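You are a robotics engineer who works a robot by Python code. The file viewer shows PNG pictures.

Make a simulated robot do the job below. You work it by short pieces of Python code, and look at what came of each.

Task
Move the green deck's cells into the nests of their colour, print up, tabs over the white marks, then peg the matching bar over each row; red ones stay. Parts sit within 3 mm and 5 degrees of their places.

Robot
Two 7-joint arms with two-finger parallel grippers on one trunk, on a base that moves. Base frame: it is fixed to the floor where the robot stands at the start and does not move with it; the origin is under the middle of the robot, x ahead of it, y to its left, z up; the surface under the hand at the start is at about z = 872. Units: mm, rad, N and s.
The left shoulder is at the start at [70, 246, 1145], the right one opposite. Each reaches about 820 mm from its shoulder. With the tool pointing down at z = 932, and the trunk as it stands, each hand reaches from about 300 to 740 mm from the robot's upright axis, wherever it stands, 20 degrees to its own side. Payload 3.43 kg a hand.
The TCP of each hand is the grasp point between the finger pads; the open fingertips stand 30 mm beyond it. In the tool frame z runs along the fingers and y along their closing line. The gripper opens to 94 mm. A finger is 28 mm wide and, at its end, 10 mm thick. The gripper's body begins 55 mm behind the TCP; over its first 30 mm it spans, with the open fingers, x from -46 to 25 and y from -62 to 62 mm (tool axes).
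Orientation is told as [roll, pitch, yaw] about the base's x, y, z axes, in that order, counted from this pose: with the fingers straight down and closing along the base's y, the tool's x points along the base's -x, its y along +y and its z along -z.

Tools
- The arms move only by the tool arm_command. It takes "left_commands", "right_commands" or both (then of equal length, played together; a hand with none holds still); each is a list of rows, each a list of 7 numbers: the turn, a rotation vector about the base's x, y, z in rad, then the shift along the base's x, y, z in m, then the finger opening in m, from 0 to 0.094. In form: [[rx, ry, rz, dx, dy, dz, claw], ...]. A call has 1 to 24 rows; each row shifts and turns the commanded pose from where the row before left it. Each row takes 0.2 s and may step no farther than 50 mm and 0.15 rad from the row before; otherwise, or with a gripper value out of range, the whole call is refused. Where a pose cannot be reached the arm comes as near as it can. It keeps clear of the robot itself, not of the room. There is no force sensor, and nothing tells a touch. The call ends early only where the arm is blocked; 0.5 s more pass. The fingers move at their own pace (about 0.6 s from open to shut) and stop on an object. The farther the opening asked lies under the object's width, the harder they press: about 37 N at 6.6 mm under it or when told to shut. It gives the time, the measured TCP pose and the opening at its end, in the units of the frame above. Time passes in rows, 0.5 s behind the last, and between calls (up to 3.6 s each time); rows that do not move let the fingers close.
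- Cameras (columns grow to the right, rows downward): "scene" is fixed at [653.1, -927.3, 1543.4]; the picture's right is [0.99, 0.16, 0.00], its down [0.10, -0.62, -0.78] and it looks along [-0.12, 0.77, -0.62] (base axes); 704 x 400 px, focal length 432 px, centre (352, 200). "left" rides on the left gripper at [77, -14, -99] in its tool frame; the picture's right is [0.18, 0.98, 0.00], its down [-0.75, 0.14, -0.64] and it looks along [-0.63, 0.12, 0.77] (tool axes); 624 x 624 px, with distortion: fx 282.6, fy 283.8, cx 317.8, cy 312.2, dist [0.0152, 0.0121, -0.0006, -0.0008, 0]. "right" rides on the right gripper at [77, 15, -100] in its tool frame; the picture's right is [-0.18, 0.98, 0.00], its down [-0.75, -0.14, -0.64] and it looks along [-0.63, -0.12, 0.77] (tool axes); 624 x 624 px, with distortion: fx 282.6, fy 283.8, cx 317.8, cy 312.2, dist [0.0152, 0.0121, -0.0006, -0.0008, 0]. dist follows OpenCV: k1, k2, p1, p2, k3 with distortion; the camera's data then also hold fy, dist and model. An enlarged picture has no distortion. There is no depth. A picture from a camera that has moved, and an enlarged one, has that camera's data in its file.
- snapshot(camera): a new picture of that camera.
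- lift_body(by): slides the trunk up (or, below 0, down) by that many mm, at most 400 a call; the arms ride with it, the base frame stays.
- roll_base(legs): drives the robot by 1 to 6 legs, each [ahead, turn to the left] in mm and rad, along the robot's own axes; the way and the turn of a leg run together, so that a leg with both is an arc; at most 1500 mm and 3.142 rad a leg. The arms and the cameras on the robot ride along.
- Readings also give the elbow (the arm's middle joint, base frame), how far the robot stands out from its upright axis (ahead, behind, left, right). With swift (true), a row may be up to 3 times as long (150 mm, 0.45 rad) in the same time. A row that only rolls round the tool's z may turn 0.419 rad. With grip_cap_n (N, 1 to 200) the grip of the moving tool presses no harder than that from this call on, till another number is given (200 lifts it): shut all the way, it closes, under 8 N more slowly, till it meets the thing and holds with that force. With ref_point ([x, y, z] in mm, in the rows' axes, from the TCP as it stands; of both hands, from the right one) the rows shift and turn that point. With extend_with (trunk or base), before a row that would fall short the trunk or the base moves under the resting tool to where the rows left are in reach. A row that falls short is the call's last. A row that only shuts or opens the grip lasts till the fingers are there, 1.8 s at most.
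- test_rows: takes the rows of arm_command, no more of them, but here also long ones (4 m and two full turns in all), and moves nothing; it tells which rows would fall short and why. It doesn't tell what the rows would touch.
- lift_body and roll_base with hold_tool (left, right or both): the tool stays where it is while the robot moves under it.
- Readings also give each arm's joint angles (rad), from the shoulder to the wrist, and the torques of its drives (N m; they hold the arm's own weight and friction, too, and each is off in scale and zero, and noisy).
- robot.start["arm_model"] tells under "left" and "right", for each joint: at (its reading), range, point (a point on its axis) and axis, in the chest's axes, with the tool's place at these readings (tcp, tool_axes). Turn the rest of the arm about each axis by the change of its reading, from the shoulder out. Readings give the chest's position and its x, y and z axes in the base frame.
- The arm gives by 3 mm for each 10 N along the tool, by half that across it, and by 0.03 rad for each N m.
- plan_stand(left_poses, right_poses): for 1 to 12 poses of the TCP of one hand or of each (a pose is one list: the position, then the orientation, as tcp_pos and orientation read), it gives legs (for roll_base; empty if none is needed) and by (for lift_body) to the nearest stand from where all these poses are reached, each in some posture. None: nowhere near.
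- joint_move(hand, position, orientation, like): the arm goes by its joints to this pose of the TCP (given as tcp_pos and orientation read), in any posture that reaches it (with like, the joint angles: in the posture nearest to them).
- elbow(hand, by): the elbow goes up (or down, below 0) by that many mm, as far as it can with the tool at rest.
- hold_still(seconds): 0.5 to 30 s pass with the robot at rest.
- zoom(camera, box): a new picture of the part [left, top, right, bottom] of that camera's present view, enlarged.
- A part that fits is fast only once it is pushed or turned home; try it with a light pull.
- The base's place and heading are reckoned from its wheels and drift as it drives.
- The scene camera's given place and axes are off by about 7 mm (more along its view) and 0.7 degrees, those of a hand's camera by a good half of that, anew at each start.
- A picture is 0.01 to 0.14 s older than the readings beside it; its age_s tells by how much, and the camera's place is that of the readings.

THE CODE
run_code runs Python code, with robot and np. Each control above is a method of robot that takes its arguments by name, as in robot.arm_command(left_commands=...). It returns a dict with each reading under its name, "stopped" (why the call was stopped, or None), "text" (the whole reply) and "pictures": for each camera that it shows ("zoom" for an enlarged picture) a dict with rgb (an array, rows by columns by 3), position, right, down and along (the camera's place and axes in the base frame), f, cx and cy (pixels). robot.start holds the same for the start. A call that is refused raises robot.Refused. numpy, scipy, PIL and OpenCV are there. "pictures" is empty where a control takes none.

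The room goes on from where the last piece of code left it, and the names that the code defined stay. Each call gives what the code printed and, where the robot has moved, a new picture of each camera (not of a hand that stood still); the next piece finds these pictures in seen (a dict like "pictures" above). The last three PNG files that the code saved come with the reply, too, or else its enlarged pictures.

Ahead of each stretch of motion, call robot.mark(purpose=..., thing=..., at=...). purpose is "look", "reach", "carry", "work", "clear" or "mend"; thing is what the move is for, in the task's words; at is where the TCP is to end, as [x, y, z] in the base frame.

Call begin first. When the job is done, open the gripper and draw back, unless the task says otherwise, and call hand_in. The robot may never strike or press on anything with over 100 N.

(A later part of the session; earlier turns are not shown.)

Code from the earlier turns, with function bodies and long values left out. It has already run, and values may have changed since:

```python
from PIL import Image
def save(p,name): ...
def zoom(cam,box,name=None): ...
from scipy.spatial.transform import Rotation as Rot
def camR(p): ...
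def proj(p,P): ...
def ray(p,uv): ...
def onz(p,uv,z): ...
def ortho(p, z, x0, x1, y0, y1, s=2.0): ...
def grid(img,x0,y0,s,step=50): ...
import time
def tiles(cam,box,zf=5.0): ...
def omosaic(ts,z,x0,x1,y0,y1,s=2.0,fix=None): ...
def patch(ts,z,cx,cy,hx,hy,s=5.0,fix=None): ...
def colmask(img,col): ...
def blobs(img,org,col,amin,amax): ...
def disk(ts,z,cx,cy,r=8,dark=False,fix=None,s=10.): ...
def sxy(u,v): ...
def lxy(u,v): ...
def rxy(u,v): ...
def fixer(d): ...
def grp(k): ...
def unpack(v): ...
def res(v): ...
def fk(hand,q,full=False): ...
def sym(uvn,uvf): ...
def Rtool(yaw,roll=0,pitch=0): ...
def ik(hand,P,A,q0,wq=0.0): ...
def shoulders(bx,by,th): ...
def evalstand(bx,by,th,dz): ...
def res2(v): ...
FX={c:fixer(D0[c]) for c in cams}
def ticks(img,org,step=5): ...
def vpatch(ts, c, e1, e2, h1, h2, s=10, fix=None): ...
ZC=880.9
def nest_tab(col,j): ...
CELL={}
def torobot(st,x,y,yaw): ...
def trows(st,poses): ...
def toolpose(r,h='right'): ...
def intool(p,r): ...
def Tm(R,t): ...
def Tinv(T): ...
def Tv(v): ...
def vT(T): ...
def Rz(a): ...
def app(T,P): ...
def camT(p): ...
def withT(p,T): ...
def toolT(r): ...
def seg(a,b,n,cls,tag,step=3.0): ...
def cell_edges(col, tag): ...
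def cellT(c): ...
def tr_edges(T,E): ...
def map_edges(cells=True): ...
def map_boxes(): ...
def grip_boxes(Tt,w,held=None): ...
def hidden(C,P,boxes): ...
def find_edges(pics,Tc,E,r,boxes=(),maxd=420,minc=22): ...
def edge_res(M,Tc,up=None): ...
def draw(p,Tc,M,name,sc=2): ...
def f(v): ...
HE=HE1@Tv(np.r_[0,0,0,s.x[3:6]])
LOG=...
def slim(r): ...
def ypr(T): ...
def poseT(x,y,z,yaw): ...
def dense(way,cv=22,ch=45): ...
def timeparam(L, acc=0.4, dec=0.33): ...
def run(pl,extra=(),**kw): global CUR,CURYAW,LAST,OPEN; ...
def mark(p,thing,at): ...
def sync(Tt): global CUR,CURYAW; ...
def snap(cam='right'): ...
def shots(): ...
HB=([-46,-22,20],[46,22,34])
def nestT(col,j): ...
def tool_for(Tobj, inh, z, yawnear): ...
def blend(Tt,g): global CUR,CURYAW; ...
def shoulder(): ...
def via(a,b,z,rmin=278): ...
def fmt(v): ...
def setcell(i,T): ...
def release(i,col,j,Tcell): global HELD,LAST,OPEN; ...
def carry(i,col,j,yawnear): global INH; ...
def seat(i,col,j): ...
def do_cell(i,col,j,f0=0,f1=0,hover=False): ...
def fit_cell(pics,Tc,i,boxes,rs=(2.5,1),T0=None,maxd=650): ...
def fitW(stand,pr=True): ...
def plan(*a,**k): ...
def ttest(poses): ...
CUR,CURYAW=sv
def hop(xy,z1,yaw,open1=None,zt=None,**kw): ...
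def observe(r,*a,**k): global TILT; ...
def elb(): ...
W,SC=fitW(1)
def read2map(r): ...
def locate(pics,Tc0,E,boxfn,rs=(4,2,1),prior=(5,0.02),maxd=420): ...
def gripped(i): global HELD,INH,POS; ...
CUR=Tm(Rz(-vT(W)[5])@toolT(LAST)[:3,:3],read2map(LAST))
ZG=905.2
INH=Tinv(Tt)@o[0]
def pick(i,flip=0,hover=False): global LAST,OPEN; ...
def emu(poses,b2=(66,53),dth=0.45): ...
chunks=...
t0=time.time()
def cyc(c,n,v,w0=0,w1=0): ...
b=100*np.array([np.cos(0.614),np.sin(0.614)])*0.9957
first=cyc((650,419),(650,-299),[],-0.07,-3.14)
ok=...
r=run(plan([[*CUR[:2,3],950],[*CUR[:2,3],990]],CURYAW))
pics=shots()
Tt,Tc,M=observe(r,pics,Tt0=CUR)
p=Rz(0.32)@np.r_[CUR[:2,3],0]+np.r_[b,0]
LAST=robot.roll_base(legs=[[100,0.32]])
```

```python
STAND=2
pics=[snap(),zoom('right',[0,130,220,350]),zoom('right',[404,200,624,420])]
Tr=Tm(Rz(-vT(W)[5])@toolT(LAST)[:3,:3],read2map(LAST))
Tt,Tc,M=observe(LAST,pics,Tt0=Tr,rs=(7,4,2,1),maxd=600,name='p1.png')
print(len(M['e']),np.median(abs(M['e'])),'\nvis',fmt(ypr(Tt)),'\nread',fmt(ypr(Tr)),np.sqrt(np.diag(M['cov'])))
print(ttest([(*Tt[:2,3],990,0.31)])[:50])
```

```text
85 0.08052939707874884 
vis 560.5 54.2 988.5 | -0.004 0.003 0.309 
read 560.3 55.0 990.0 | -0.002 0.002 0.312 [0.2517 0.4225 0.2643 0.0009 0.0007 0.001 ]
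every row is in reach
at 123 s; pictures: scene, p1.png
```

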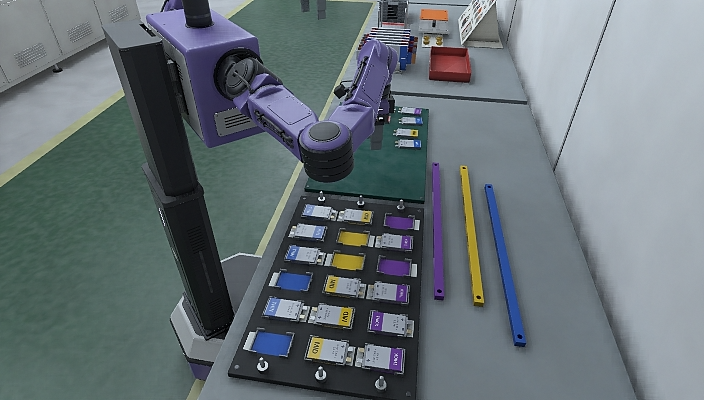

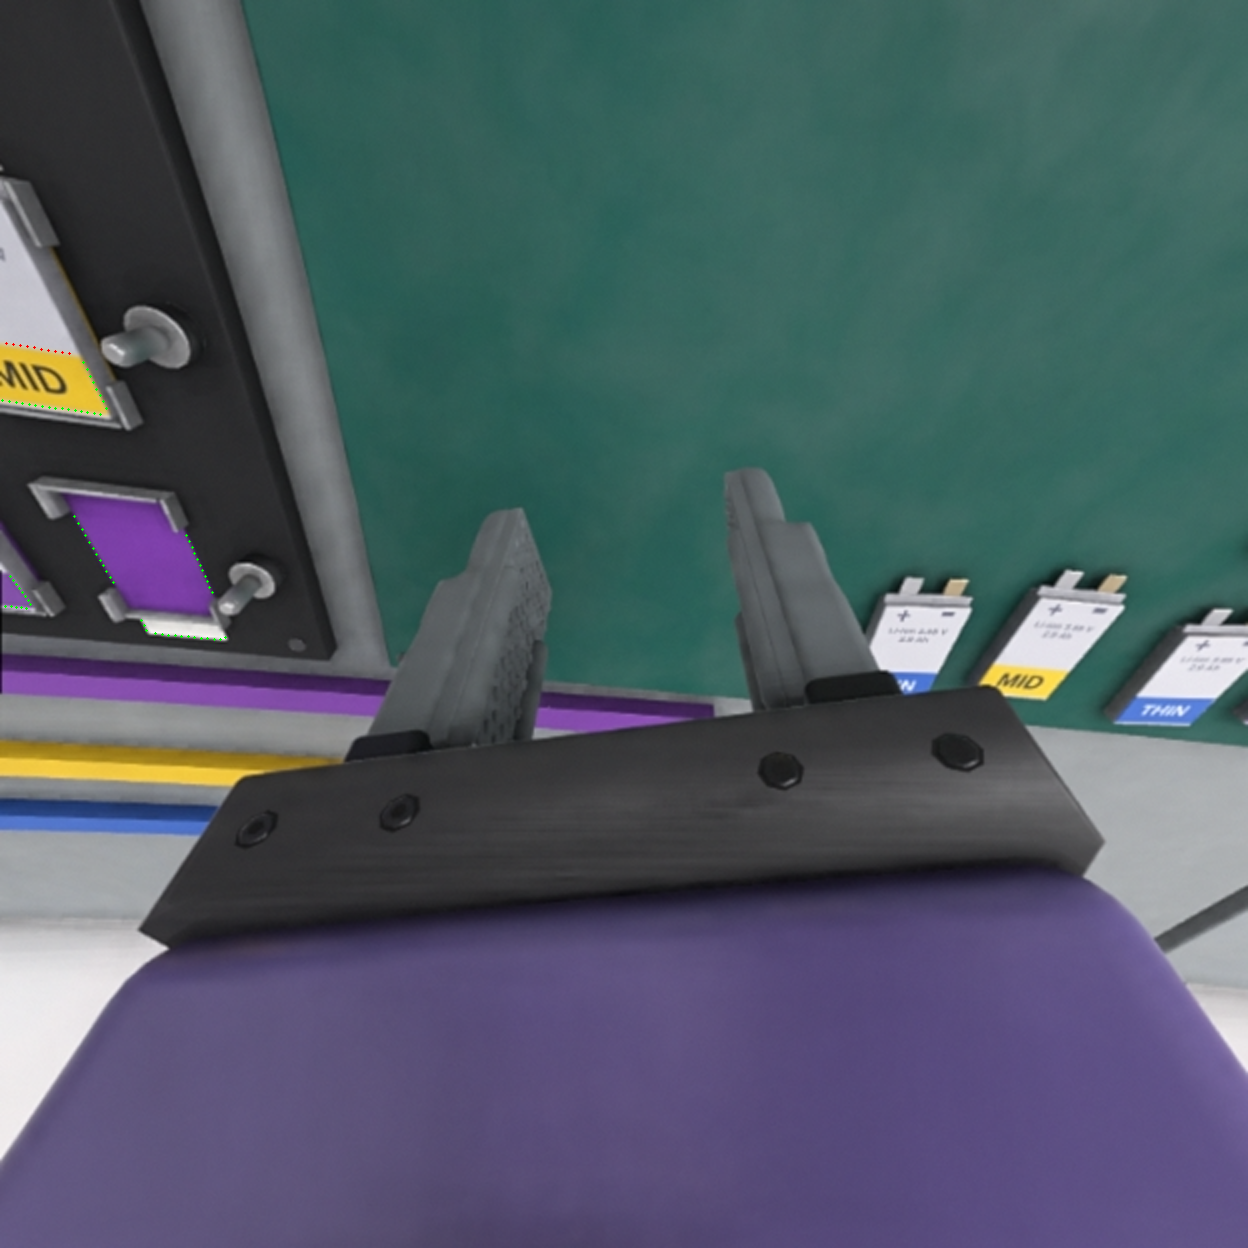

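```python
CUR=Tr.copy(); CURYAW=0.31; blend(Tt,0.6)
c=CELL[18]
print(ttest([(*c['xy'],965,c['yaw']),(*c['xy'],905,c['yaw']),(*c['xy'],965,c['yaw']),(650,-299,965,-3.14),(650,-299,905,-3.14),(650,-299,965,-3.14),(657,203,965,0.09),(657,203,905,0.09),(600,-170,965,0),(453,-371,965,0),(453,-371,905,0)]))
mark('reach','purple cell',[*c['xy'],ZG])
r=run(plan([[*c['xy'],968],[*c['xy'],ZG+22]],c['yaw'],50,dec=0.25))
pics=shots(); Tt,Tc,M=observe(r,pics,Tt0=CUR); d=blend(Tt,0.7); print('hover err',fmt(d),len(M['e']),(Tt[:3,3]-read2map(r)).round(1)); elb()
assert np.abs(d[:3]).max()<4
r=run(plan([[*c['xy'],ZG+10],[*c['xy'],ZG]],c['yaw'],50,vmax=22))
LAST=robot.arm_command(right_commands=[[0,0,0,0,0,0,0.035]]); OPEN=35.; print(LAST['stopped'])
gripped(18)
carry(18,'P',2,-np.pi); print(LAST['text'])
```

```text
every row is in reach
hover err -0.9 -1.3 0.8 | 0.004 -0.007 0.001 208 [-0.1 -2.   0.8]
  elbow [536.0, 107.2, 1177.7] [1.728, 0.199, 1.065, 0.812, -0.646, -1.606, 1.84]
None
pick 18: opening 39.0 err 0.5 -0.2 -0.1 | 0.002 -0.001 -0.000 n 142 inhand [-0.11 -0.19 24.24] [-0.06 -0.17 24.17] vis-read [-0.4  0.  -0.4]
  hover err 0.3 -1.3 -0.4 | -0.001 -0.002 -0.005 n 222 med 0.3 slip 0.25 read-vis 1.8 4.3 -1.7 | 0.002 -0.001 -6.277
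clock: 133.7
left_tcp_pos: [285.8, 564.6, 1160.0]
left_orientation: [0.001, -0.001, 0.775]
left_gripper_width: 94.0
left_joint angles: [2.7, 0.527, 0.602, 1.613, -0.138, -1.735, 1.073]
left_joint torques: [12.63, -1.91, 5.85, -6.34, -0.02, 0.0, 0.04]
left_elbow: [-34.8, 468.4, 1368.1]
right_tcp_pos: [652.2, -295.9, 919.0]
right_orientation: [0.003, 0.001, -3.136]
right_gripper_width: 39.0
right_joint angles: [2.665, 0.538, -1.299, 1.885, 0.733, -0.803, 2.375]
right_joint torques: [3.1, -10.82, -4.35, -3.94, 0.07, -0.06, -0.1]
right_elbow: [506.1, -113.7, 1350.0]
right joints allow a turn about the tool's z of: [0.873, -5.585]
trunk travel left (down, up): [-725.0, 115.0]
robot x, y, heading: [85.1, 60.3, 0.773]
stands out: [558.0, 272.0, 456.0, 742.0]
chest position: [82.3, 57.6, 1145.9]
chest axes: [[0.7149, 0.6993, -0.0002], [-0.6993, 0.7149, 0.0002], [0.0003, 0.0, 1.0]]
at 134 s; pictures: scene, right, 392_zoom.png, 397_zoom.png, 401_zoom.png
```

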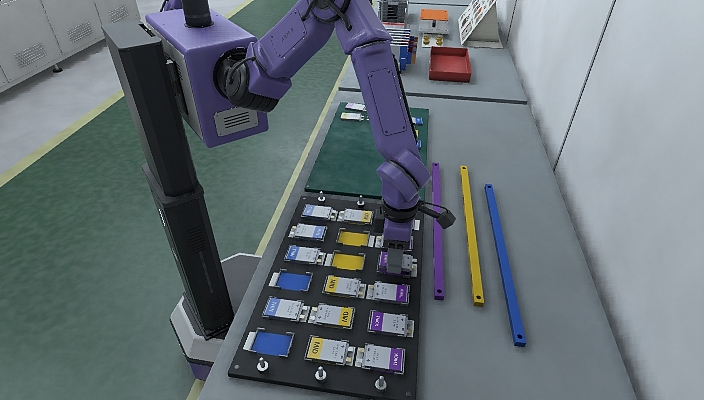

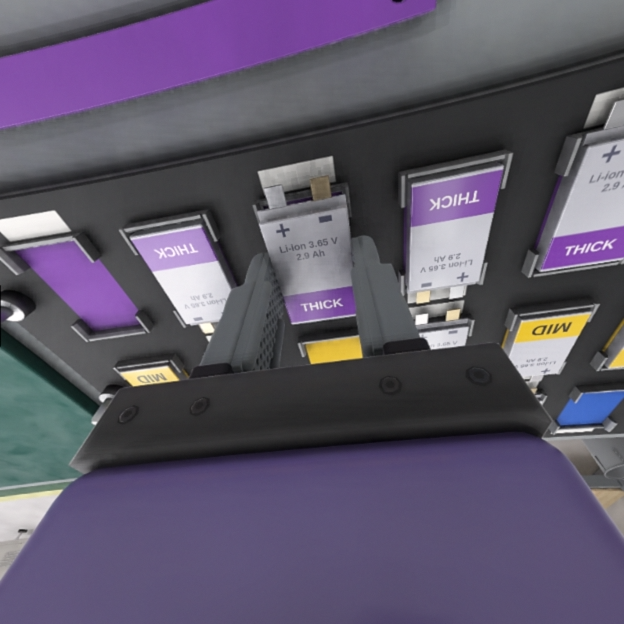

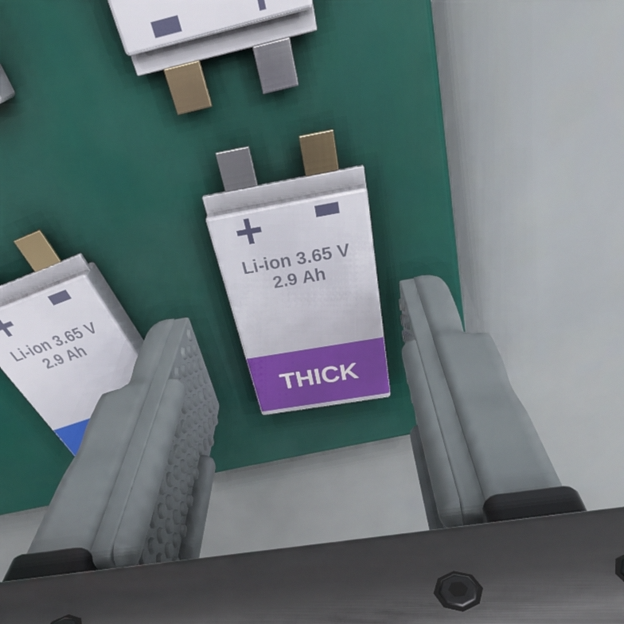

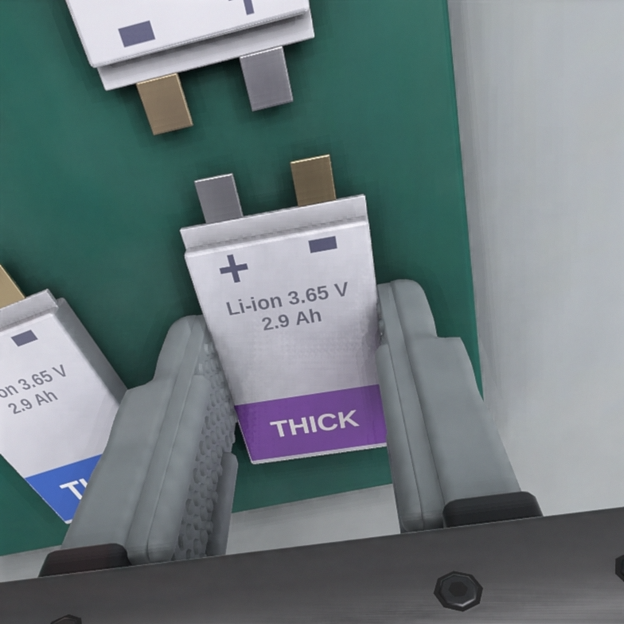

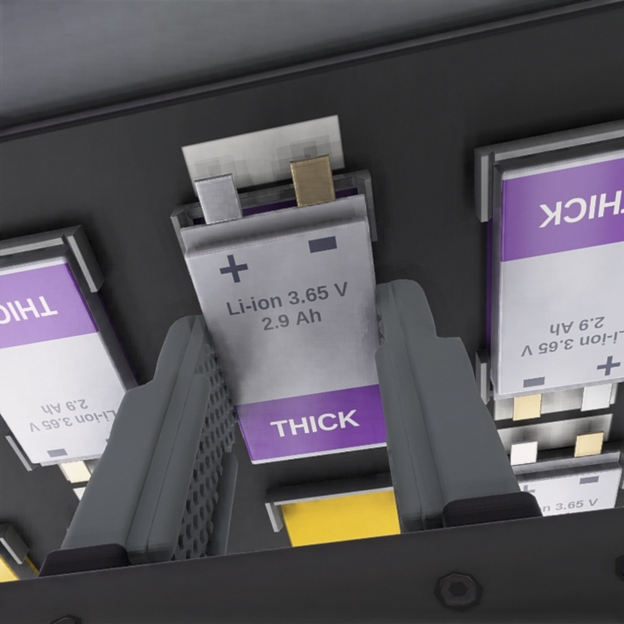

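```python
pics=shots()
_me=map_edges
map_edges=lambda cells=True:_me(False)
Tt2,Tc2,M2=observe(LAST,pics,Tt0=CUR,heldbox=HB,log=False,name='p1.png')
map_edges=_me
Tt,Tc,M=observe(LAST,pics,Tt0=CUR,heldbox=HB,log=False)
print(fmt(ypr(Tt2)),len(M2['e']),np.median(abs(M2['e'])),np.sqrt(np.diag(M2['cov']))); print(fmt(ypr(Tt))); print(fmt(ypr(CUR)),read2map(LAST))
for tg in sorted(set(M['tag']),key=str):
    m=np.array([t==tg for t in M['tag']]); 
    print(tg,[(tuple(n),round(float(np.median(M['e'][m&(M['N'].round()==n).all(1)])),2)) for n in np.unique(M['N'][m].round().astype(int),axis=0).tolist()])
zs=zoom('scene',[355,235,445,286])
Image.fromarray(ticks(*patch([zs],ZC+15.5,650,-299,50,60,8,FX['scene']))).save('p2.png')
```

```text
650.1 -300.1 920.9 | 0.002 0.001 3.141 61 0.0315157484011479 [0.1719 0.1516 0.0682 0.0009 0.0006 0.0004]
650.4 -300.2 920.6 | 0.001 0.002 3.141
650.2 -299.6 920.8 | 0.000 0.001 -3.140 [ 650.9663 -296.6831  920.9374]
('c', 10) [((-1, 0, 0), -0.51), ((0, 1, 0), -0.03), ((1, 0, 0), -0.25)]
('c', 12) [((-1, 0, 0), -0.16), ((0, -1, 0), -0.16), ((0, 1, 0), -0.09), ((1, 0, 0), -0.43)]
('c', 5) [((1, 0, 0), -0.29)]
('c', 8) [((-1, 0, 0), 0.04), ((0, -1, 0), 0.02), ((0, 1, 0), 0.08), ((1, 0, 0), -0.56)]
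('n', 'P', 0) [((0, -1, 0), -0.08), ((0, 1, 0), -0.14)]
('w', 'P', 0) [((0, -1, 0), -0.02), ((1, 0, 0), 0.31)]
('w', 'P', 2) [((0, -1, 0), 0.29), ((0, 1, 0), -0.04), ((1, 0, 0), 0.33)]
('w', 'P', 4) [((0, 1, 0), 0.27), ((1, 0, 0), 0.37)]
('w', 'Y', 3) [((0, -1, 0), -0.02), ((1, 0, 0), 0.63)]
at 134 s; pictures: p1.png, p2.png
```

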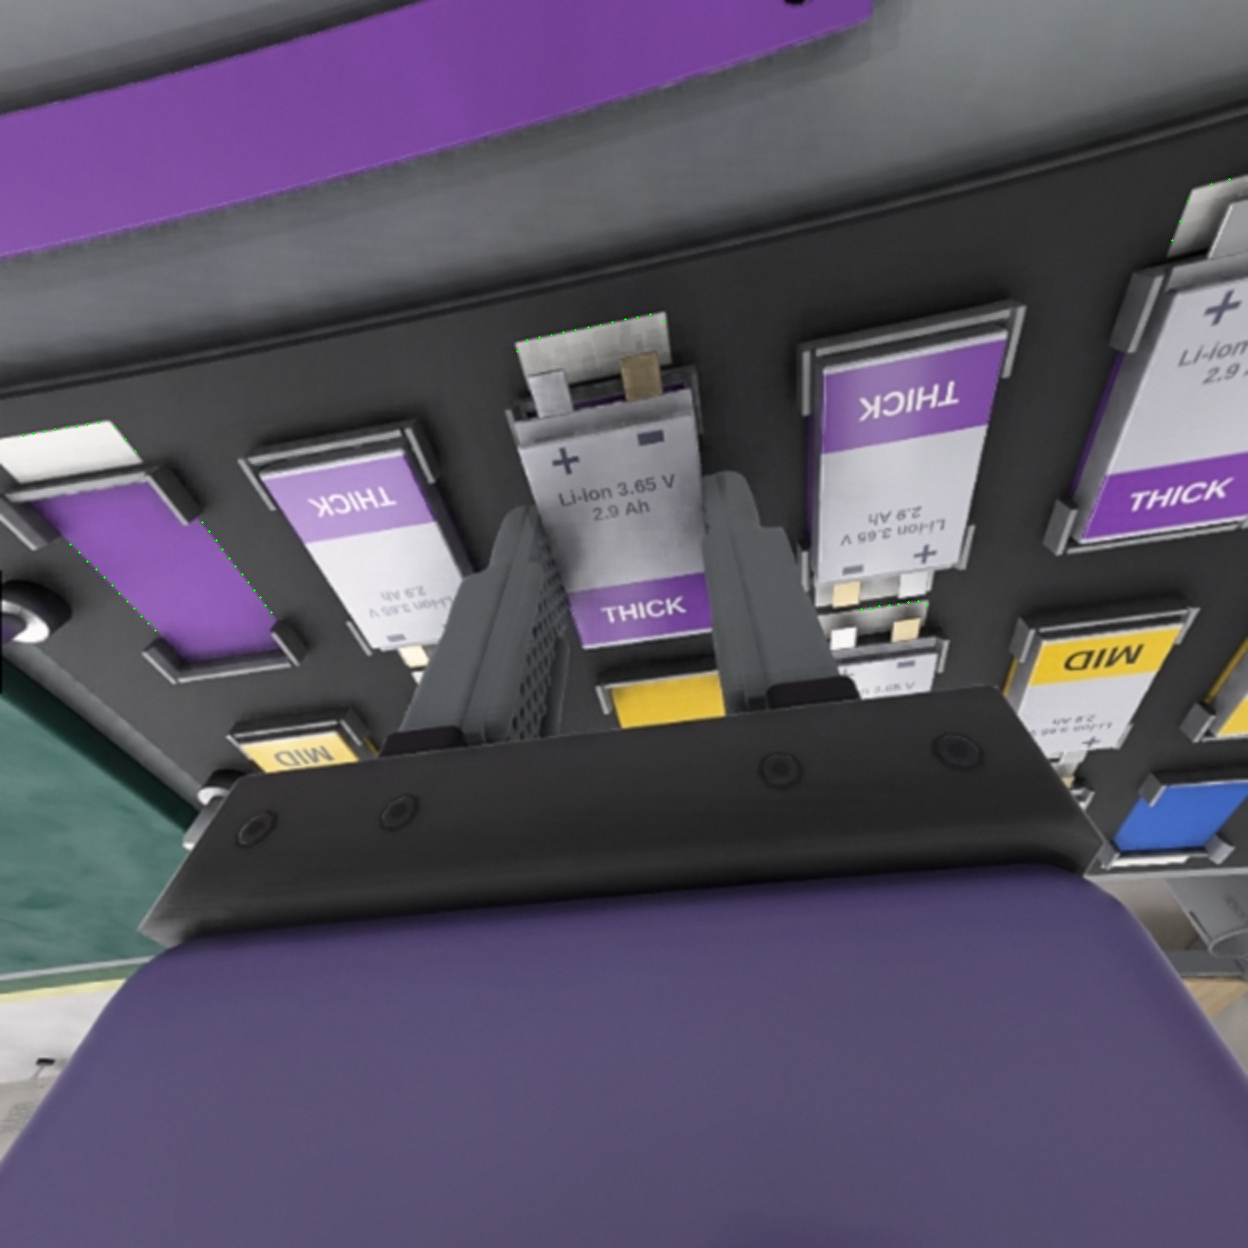

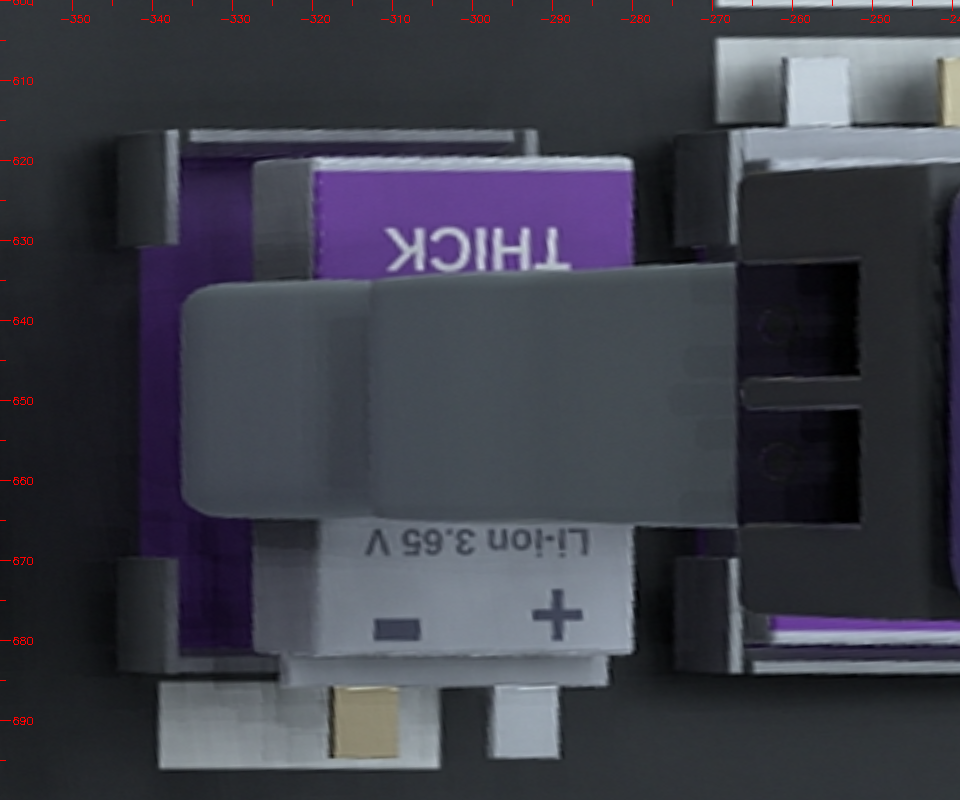

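```python
T=seat(18,'P',2); release(18,'P',2,T); elb()
def updW():
    global W
    L=[l for l in LOG if l['stand']==STAND and len(l['M']['e'])>60][-6:]
    d=np.array([read2map(l['r'])-(l['Tc']@Tinv(HE))[:3,3] for l in L]); print('read-vis',d.round(1).tolist())
    W=W@Tv(np.r_[d.mean(0),0,0,0])
updW()
print(ttest([(650,-299,965,-3.14),(657,203,965,0.09),(657,203,905,0.09),(657,203,965,0.09),(600,-170,965,0),(453,-371,965,0),(453,-371,905,0),(453,-371,965,0),(600,-170,965,0),(656,350,965,0.11),(656,350,905,0.11),(610,-170,965,0),(453,-515,965,0),(453,-515,905,0)]))
pick(15,0,hover=True); print(LAST['text'])
print(ttest([(657,203,965,0.09),(600,-170,965,0),(453,-371,965,0),(453,-371,905,0)]))
print(ttest([(657,203,965,0.09),(453,-371,965,0),(453,-371,905,0)]), via([657,203],[453,-371],965))
```

```text
seat 0.3 -0.2 -0.3 | 0.001 0.002 -0.005 slip 0.06
  cell 18 in P2: off 0.4 -0.5 0.0 | 0.000 0.000 -0.004 opening 50.0
  elbow [515.1, -117.9, 1344.1] [2.651, 0.576, -1.278, 1.881, 0.735, -0.759, 2.354]
read-vis [[-0.2, 0.8, 1.6], [0.1, 2.0, -0.8], [0.4, -0.0, 0.3], [0.6, 3.5, 0.3], [0.6, 2.5, -0.6], [-1.2, 2.0, -0.1]]
every row is in reach
  hover err -1.3 -0.4 0.7 | -0.007 -0.030 -0.005 125
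  before closing [ 1.7 -0.9  1. ]
pick 15: opening 39.1 err 0.3 -0.6 0.2 | 0.001 0.014 0.002 n 69 inhand [ 0.49 -0.37 25.14] [ 0.94 -0.24 24.55] vis-read [-1.4  0.3 -0.4]
clock: 142.5
left_tcp_pos: [285.5, 564.8, 1160.0]
left_orientation: [0.001, -0.001, 0.775]
left_gripper_width: 94.0
left_joint angles: [2.702, 0.527, 0.602, 1.611, -0.136, -1.738, 1.073]
left_joint torques: [12.88, -1.69, 5.58, -6.09, -0.03, 0.06, 0.06]
left_elbow: [-34.8, 468.4, 1368.1]
right_tcp_pos: [658.7, 203.0, 904.1]
right_orientation: [0.004, 0.015, 0.098]
right_gripper_width: 39.1
right_joint angles: [2.403, 0.159, -0.033, 1.728, 0.073, -0.794, 0.855]
right_joint torques: [10.3, -1.8, 0.98, -4.64, 0.05, 0.02, -0.12]
right_elbow: [493.2, 46.1, 1335.7]
right joints allow a turn about the tool's z of: [2.618, -4.712]
trunk travel left (down, up): [-725.0, 115.0]
robot x, y, heading: [85.1, 60.3, 0.773]
stands out: [565.0, 272.0, 456.0, 352.0]
chest position: [82.6, 58.4, 1145.7]
chest axes: [[0.7149, 0.6993, -0.0002], [-0.6993, 0.7149, 0.0], [0.0001, 0.0001, 1.0]]
every row is in reach
right hand would fall short: row 2 (row 2: joint 1, 4 at its end (1 is at the shoulder); short by 282.0 mm and 0.035 rad; another posture of the arm reaches the last pose; with extend_with the robot looks for a place from which the rows are in reach) [[np.float64(615.9615853506147), np.float64(-180.98381950811864), 965]]
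at 143 s; pictures: scene, right, 412_zoom.png, 417_zoom.png, 422_zoom.png
```

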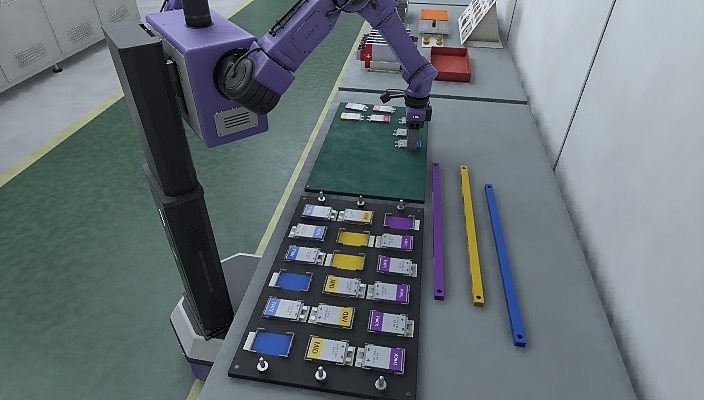

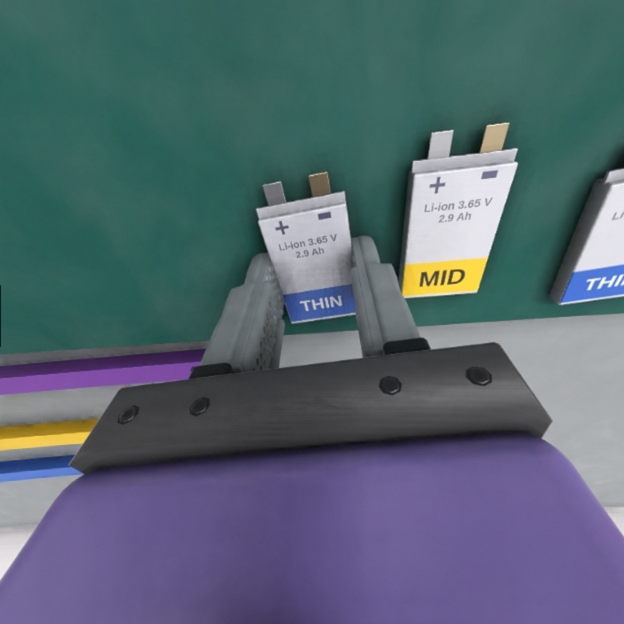

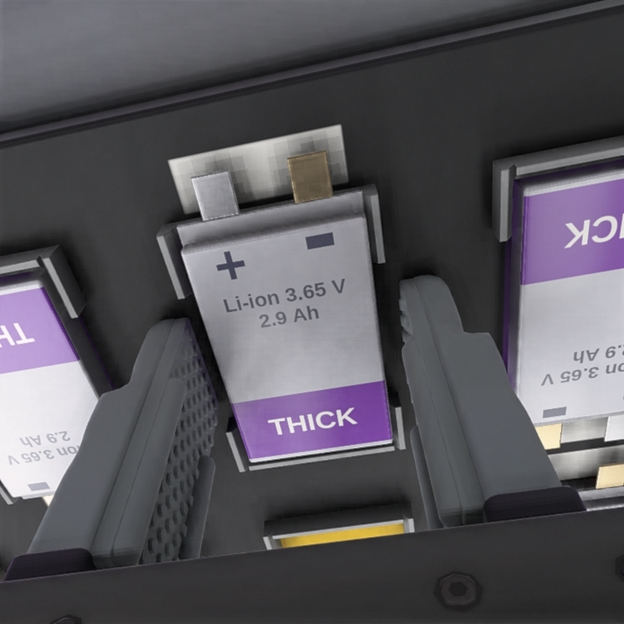

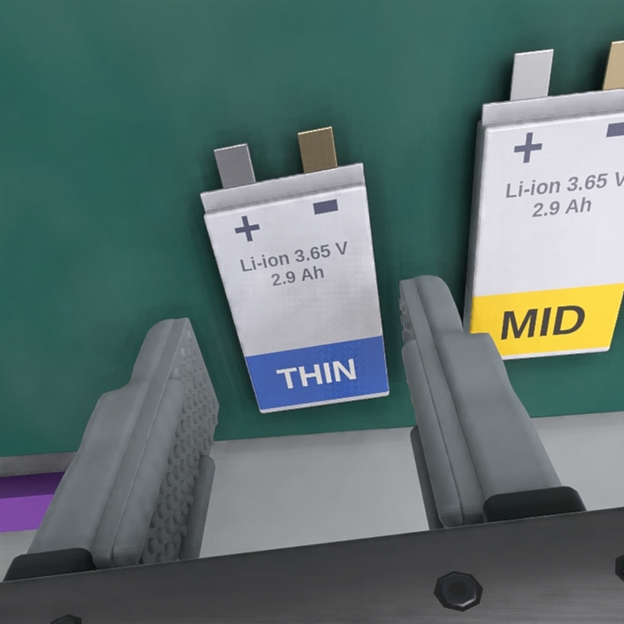

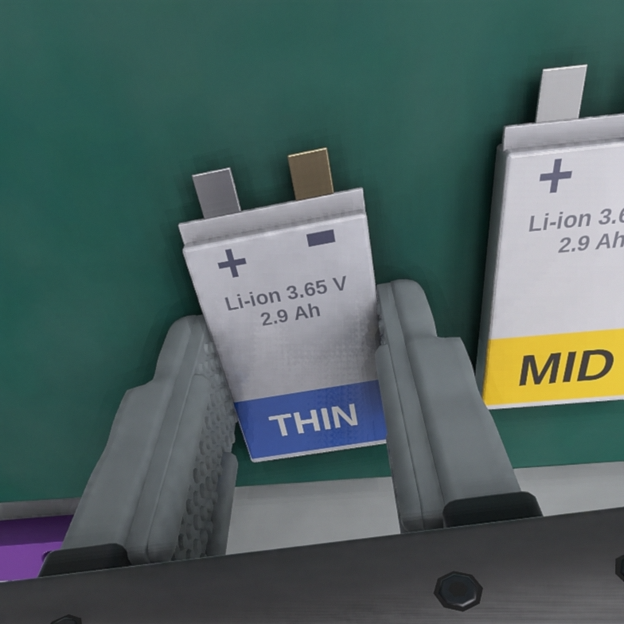

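```python
CUR[:3,:3]=Rtool(CURYAW,0.002,0.015)
def blend(Tt,g):
    d=np.r_[Tt[:3,3]-CUR[:3,3],Rot.from_matrix(Tt[:3,:3]@CUR[:3,:3].T).as_rotvec()]
    dr=np.clip(d[3:],-0.008,0.008)
    sync(Tm(Rot.from_rotvec(dr*g*0.7).as_matrix()@CUR[:3,:3],CUR[:3,3]+d[:3]*g)); return d
pl=hop([453,-371],921,0); sh=shoulder(); print(sh,np.linalg.norm(pl[4][:,:2]-sh,axis=1).round(0),len(pl[0])); print(robot.test_rows(right_commands=pl[0])['text'])
carry(15,'B',3,0); print(LAST['text'])
```

```text
[303.7844 -70.0358] [446. 446. 444. 415. 387. 363. 344. 331. 322. 315. 311. 309. 309. 310. 316. 327. 336. 336. 336.] 18
every row is in reach
  hover err -1.2 -0.1 -0.0 | 0.002 -0.002 0.006 n 224 med 0.2 slip 0.04 read-vis 4.7 1.0 -1.8 | -0.002 -0.000 0.006
clock: 146.7
left_tcp_pos: [285.6, 564.6, 1160.1]
left_orientation: [0.001, -0.001, 0.775]
left_gripper_width: 94.0
left_joint angles: [2.702, 0.527, 0.602, 1.611, -0.136, -1.738, 1.073]
left_joint torques: [12.98, -2.4, 5.77, -6.42, -0.03, 0.03, 0.03]
left_elbow: [-34.8, 468.4, 1368.1]
right_tcp_pos: [457.4, -369.8, 919.6]
right_orientation: [0.0, -0.002, 0.004]
right_gripper_width: 39.1
right_joint angles: [2.951, 0.532, -1.868, 2.203, 0.819, -0.667, -1.464]
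right_joint torques: [-0.87, -10.25, -4.25, -3.6, 0.01, -0.04, -0.03]
right_elbow: [450.4, -169.4, 1378.3]
right joints allow a turn about the tool's z of: [4.712, -1.571]
trunk travel left (down, up): [-725.0, 115.0]
robot x, y, heading: [85.1, 60.3, 0.773]
stands out: [558.0, 272.0, 456.0, 626.0]
chest position: [82.6, 58.2, 1145.7]
chest axes: [[0.7149, 0.6993, 0.0], [-0.6993, 0.7149, 0.0002], [0.0001, -0.0001, 1.0]]
at 147 s; pictures: scene, right, 430_zoom.png
```

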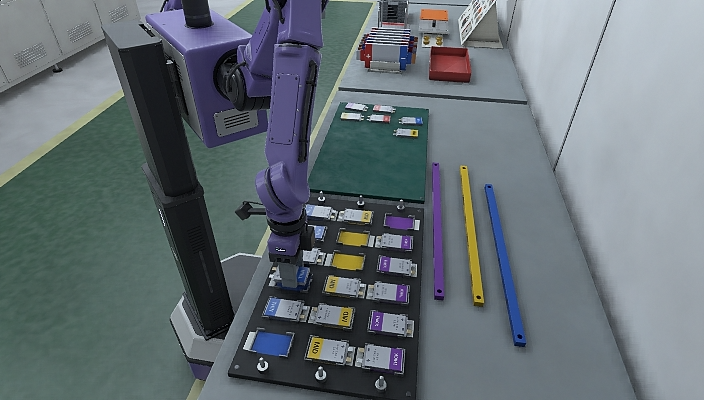

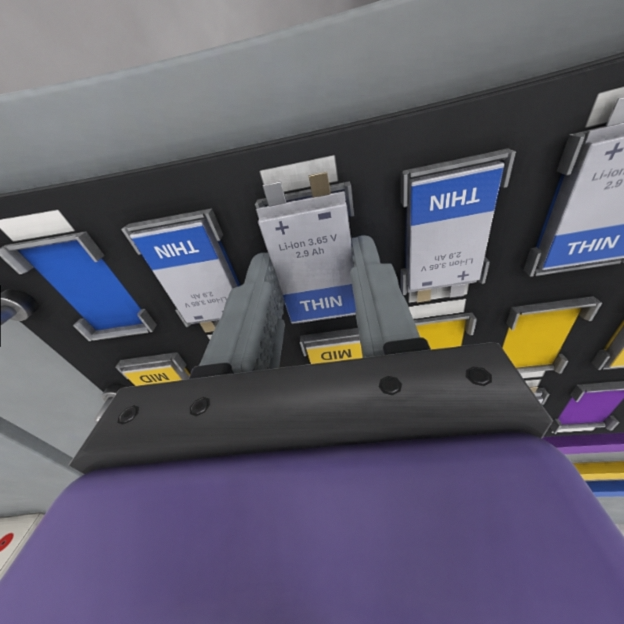

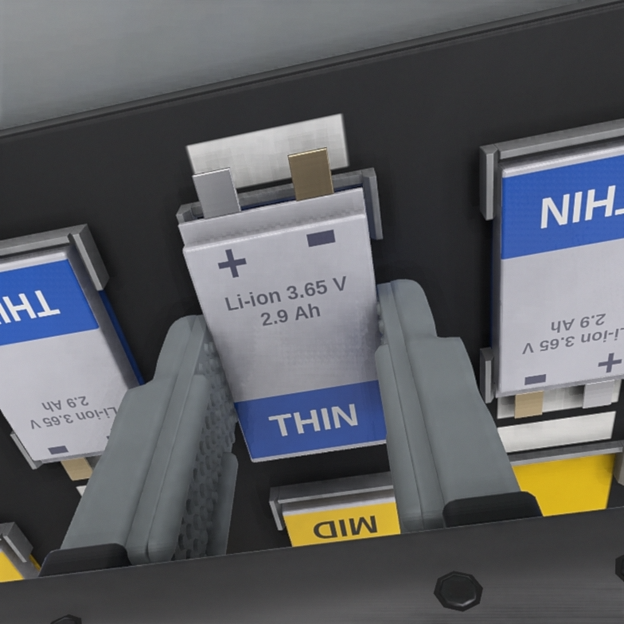

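```python
T=seat(15,'B',3); release(15,'B',3,T); elb()
print(ttest([(453,-371,965,0),(616,-170,965,0),(656,350,965,0.11),(656,350,905,0.11),(656,350,965,0.11),(620,-200,965,0),(453,-515,965,0),(453,-515,905,0),(453,-515,965,0),(620,-200,965,0),(646,267,905,0)]))
pick(17,0,hover=True); elb()
carry(17,'B',5,0); elb()
T=seat(17,'B',5); release(17,'B',5,T); elb()
Image.fromarray(snap()['rgb']).save('p1.png')
```

```text
seat -0.1 -0.1 0.1 | -0.000 0.015 -0.005 slip 0.01
  cell 15 in B3: off 0.1 -0.2 0.0 | 0.000 0.000 -0.006 opening 49.9
  elbow [472.2, -169.4, 1362.0] [2.878, 0.6, -1.834, 2.192, 0.972, -0.674, -1.564]
every row is in reach
  hover err 2.1 1.2 -1.6 | -0.003 0.002 0.002 132
  before closing [ 0.5 -0.6  0.5]
pick 17: opening 38.9 err 1.3 -1.2 0.6 | 0.005 0.005 0.002 n 85 inhand [ 0.38 -0.06 24.87] [ 0.33 -0.07 24.94] vis-read [ 1.6  1.5 -1. ]
  elbow [448.4, 151.8, 1271.7] [2.126, -0.213, -0.126, 1.204, 0.578, -1.1, 0.899]
  hover err -3.1 0.2 1.2 | 0.002 0.003 -0.002 n 119 med 0.16 slip 0.03 read-vis 4.4 2.9 -3.0 | -0.000 -0.000 0.008
  elbow [524.6, -220.3, 1261.7] [2.63, 1.028, -2.023, 1.642, 1.414, -1.25, -1.548]
  seat 1.0 0.8 1.0 | 0.009 0.010 -0.006 slip 0.01
Traceback (most recent call last):
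  File "code48", line 6, in <module>
    T=seat(17,'B',5); release(17,'B',5,T); elb()
  File "code26", line 64, in seat
    assert np.abs(e[:2]).max()<1.4 and e[2]<0.9 and slip<0.8
           ^^^^^^^^^^^^^^^^^^^^^^^^^^^^^^^^^^^^^^^^^^^^^^^^^
AssertionError
at 161 s; pictures: scene, right, 448_zoom.png, 452_zoom.png, 456_zoom.png
```

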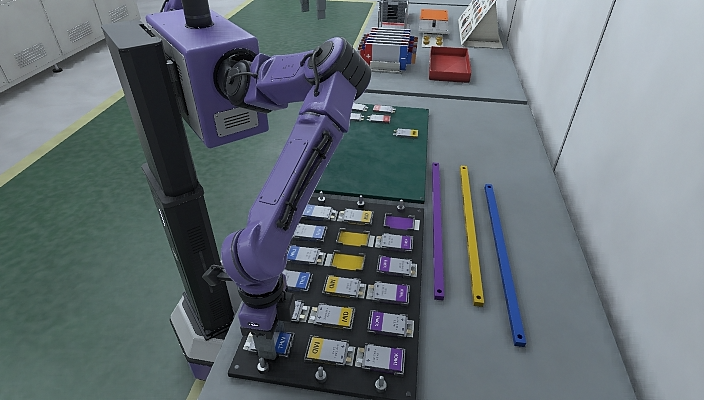

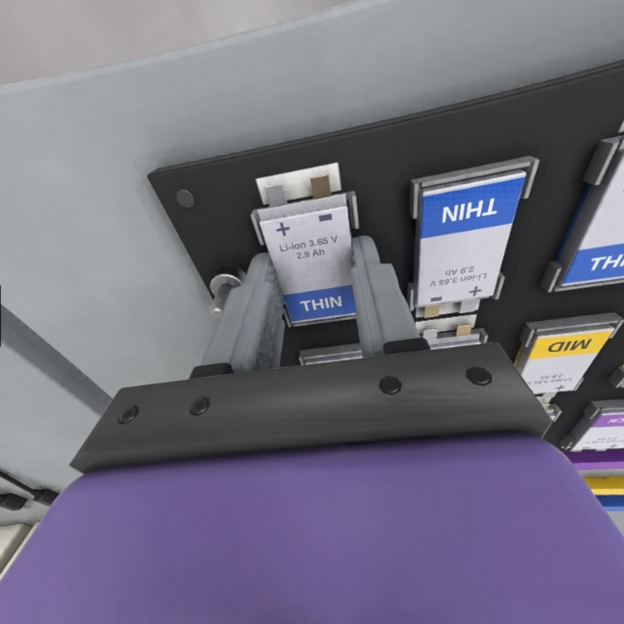

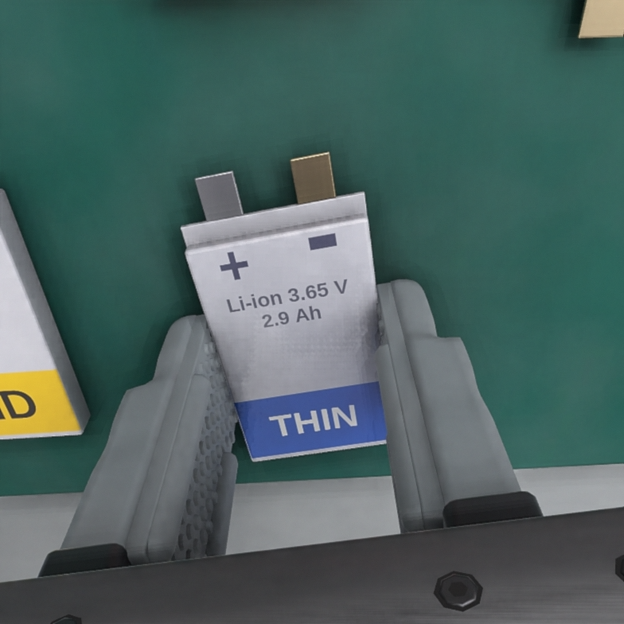

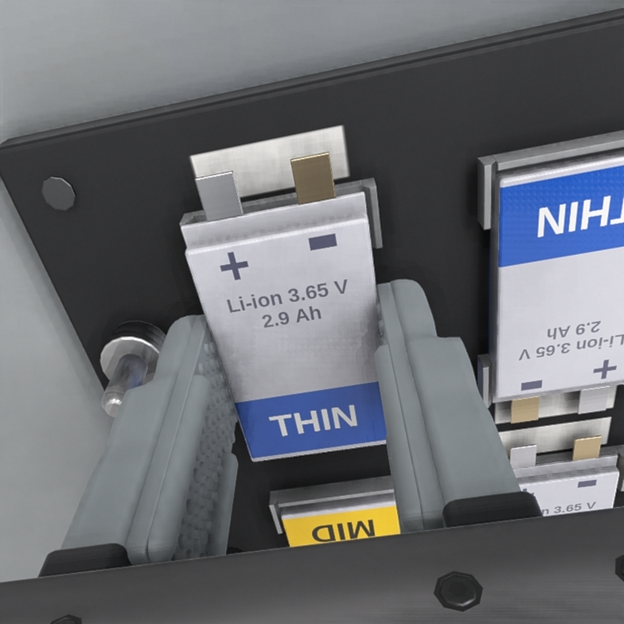

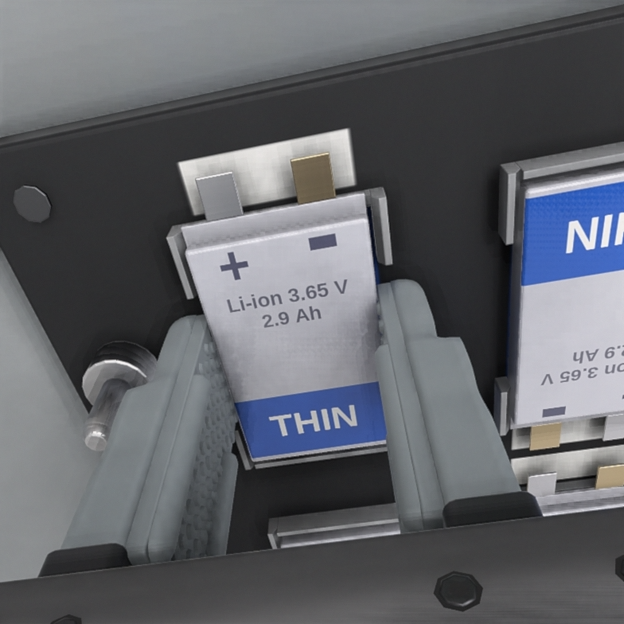

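```python
p=CUR[:3,3]+[0.7,0.6,-1.2]
mark('carry','blue cell',p)
r=run(plan([p],CURYAW,vmax=12))
pics=shots(); Tt,Tc,M=observe(r,pics,Tt0=CUR,heldbox=HB,rs=(3,1.5,1))
o=fit_cell(pics,Tc,17,[],T0=Tt@INH); e=vT(Tinv(nestT('B',5))@o[0]); print(fmt(e)); 
assert np.abs(e[:2]).max()<1.2 and e[2]<0.7
blend(Tt,0.5); release(17,'B',5,o[0]); elb()
print(ttest([(453,-515,965,0),(620,-200,965,0),(646,267,965,0),(646,267,905,0),(646,267,965,0),(551,-299,965,0),(551,-299,905,0),(551,-299,965,0),(630,0,965,0),(453,345,965,0),(453,345,905,0),(453,345,965,0),(630,0,965,0),(551,-226,965,0),(551,-226,905,0)]))
print(via([646,267],[551,-299],965),via([453,345],[551,-299],965),via([453,345],[551,-226],965),via([457,419],[551,-226],965),via([457,419],[650,-154],965))
```

```text
0.5 0.6 0.7 | 0.008 0.009 -0.003
  cell 17 in B5: off 0.1 0.6 0.0 | 0.000 0.000 0.001 opening 50.2
  elbow [523.6, -225.3, 1255.9] [2.635, 1.056, -1.997, 1.635, 1.419, -1.201, -1.573]
every row is in reach
[] [[np.float64(647.9419783418682), np.float64(-18.319690975958274), 965]] [[np.float64(643.2789184401988), np.float64(-12.439193208099788), 965]] [[np.float64(642.2383855543051), np.float64(-21.361552952801482), 965]] []
at 162 s; pictures: scene, right, 461_zoom.png, 464_zoom.png
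```

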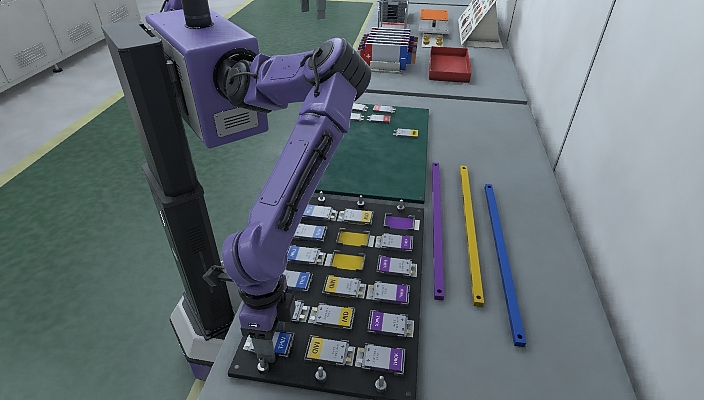

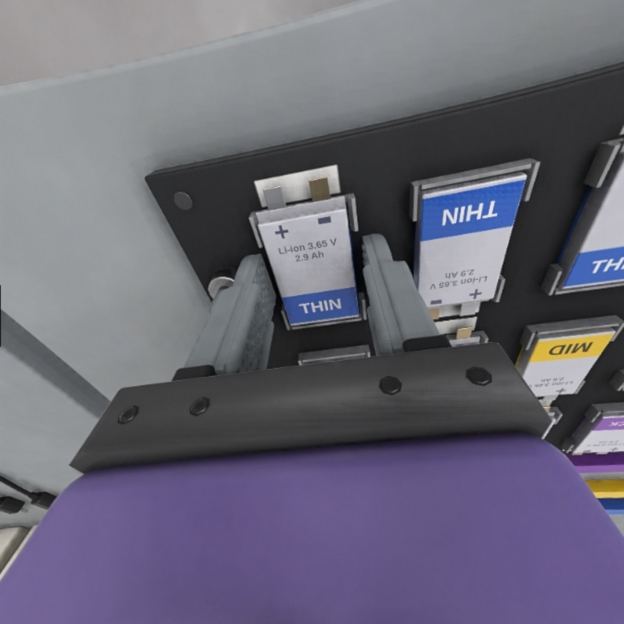

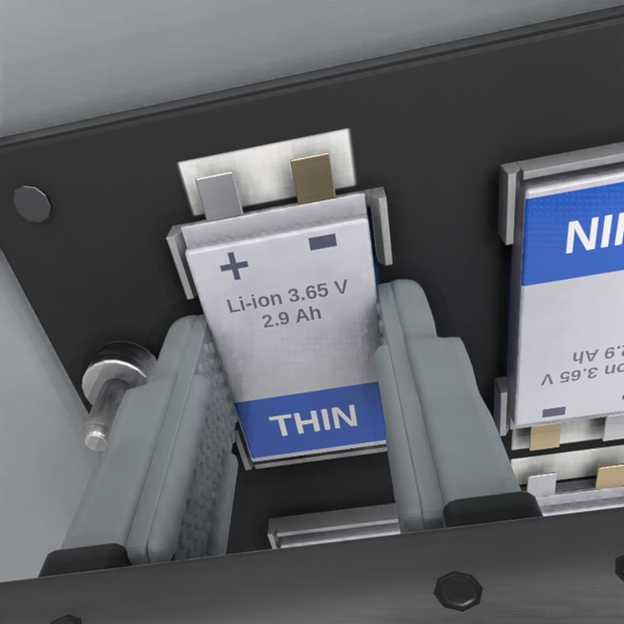

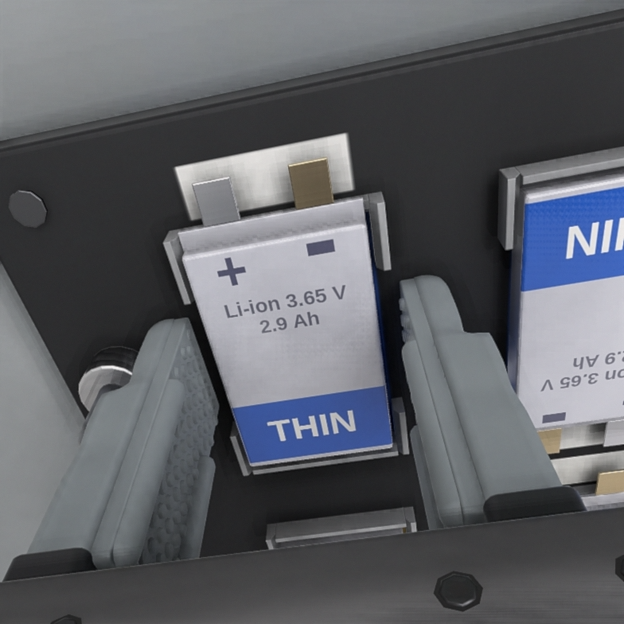

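```python
updW()
pick(16,0,hover=True); elb()
carry(16,'Y',2,0); T=seat(16,'Y',2); release(16,'Y',2,T); elb()
print(ttest([(551,-299,965,0),(630,0,965,0),(453,345,965,0),(453,345,905,0),(453,345,965,0),(630,0,965,0),(551,-226,965,0),(551,-226,905,0),(551,-226,965,0),(630,0,965,0),(457,419,965,-0.155),(457,419,905,-0.155),(457,419,965,-0.155),(650,-154,965,0),(650,-154,905,0)]))
pick(6,0,hover=True); elb()
Image.fromarray(snap('scene')['rgb']).save('p2.png')
carry(6,'Y',1,0); T=seat(6,'Y',1); release(6,'Y',1,T); elb()
Image.fromarray(snap()['rgb']).save('p1.png')
```

```text
read-vis [[-0.6, -1.3, 0.1], [-1.6, -1.5, 1.1], [2.1, 0.2, -1.1], [3.2, 0.6, -1.8], [2.6, 0.4, -1.6], [1.6, 0.5, -0.6]]
  hover err 2.5 0.8 -1.0 | -0.006 0.001 -0.001 82
  before closing [-0.5  0.4 -1.5]
pick 16: opening 39.1 err 0.5 -0.3 -0.8 | 0.004 0.003 0.002 n 29 inhand [ 0.64 -0.17 23.55] [ 0.67 -0.15 23.51] vis-read [ 1.9 -0.1  1.5]
  elbow [436.9, 125.8, 1314.3] [2.307, -0.18, -0.152, 1.583, 0.579, -0.892, 0.768]
  hover err -1.0 0.6 0.1 | -0.001 -0.004 -0.001 n 337 med 0.13 slip 0.06 read-vis 2.6 3.0 -2.4 | -0.001 -0.001 0.007
  seat 0.2 0.2 0.2 | 0.005 0.007 -0.002 slip 0.03
  cell 16 in Y2: off 0.3 0.0 0.0 | 0.000 0.000 -0.001 opening 50.2
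  elbow [484.0, -113.4, 1367.6] [2.74, 0.48, -1.449, 2.189, 0.874, -0.627, -1.161]
every row is in reach
  hover err -0.0 0.6 0.6 | 0.000 -0.000 0.002 107
  before closing [ 0.  -0.3 -0.3]
pick 6: opening 39.1 err -0.0 -0.5 0.6 | 0.000 0.000 0.005 n 52 inhand [-0.29 -0.28 25.05] [-0.21 -0.26 24.89] vis-read [-0.1  0.2  0.8]
  elbow [393.0, 128.4, 1341.1] [2.443, -0.236, 0.384, 1.766, 0.075, -0.757, 1.463]
  hover err -0.7 -0.6 -0.7 | 0.004 -0.005 -0.003 n 275 med 0.13 slip 0.09 read-vis 4.4 2.8 -1.9 | -0.001 0.002 0.006
  seat 0.2 -0.7 -1.0 | 0.004 -0.005 -0.003 slip 0.02
  cell 6 in Y1: off -0.2 -0.5 0.0 | 0.000 0.000 -0.004 opening 50.3
  elbow [460.1, -92.5, 1389.8] [2.794, 0.354, -1.281, 2.349, 0.735, -0.49, -0.965]
at 187 s; pictures: scene, right, p2.png, p1.png
```

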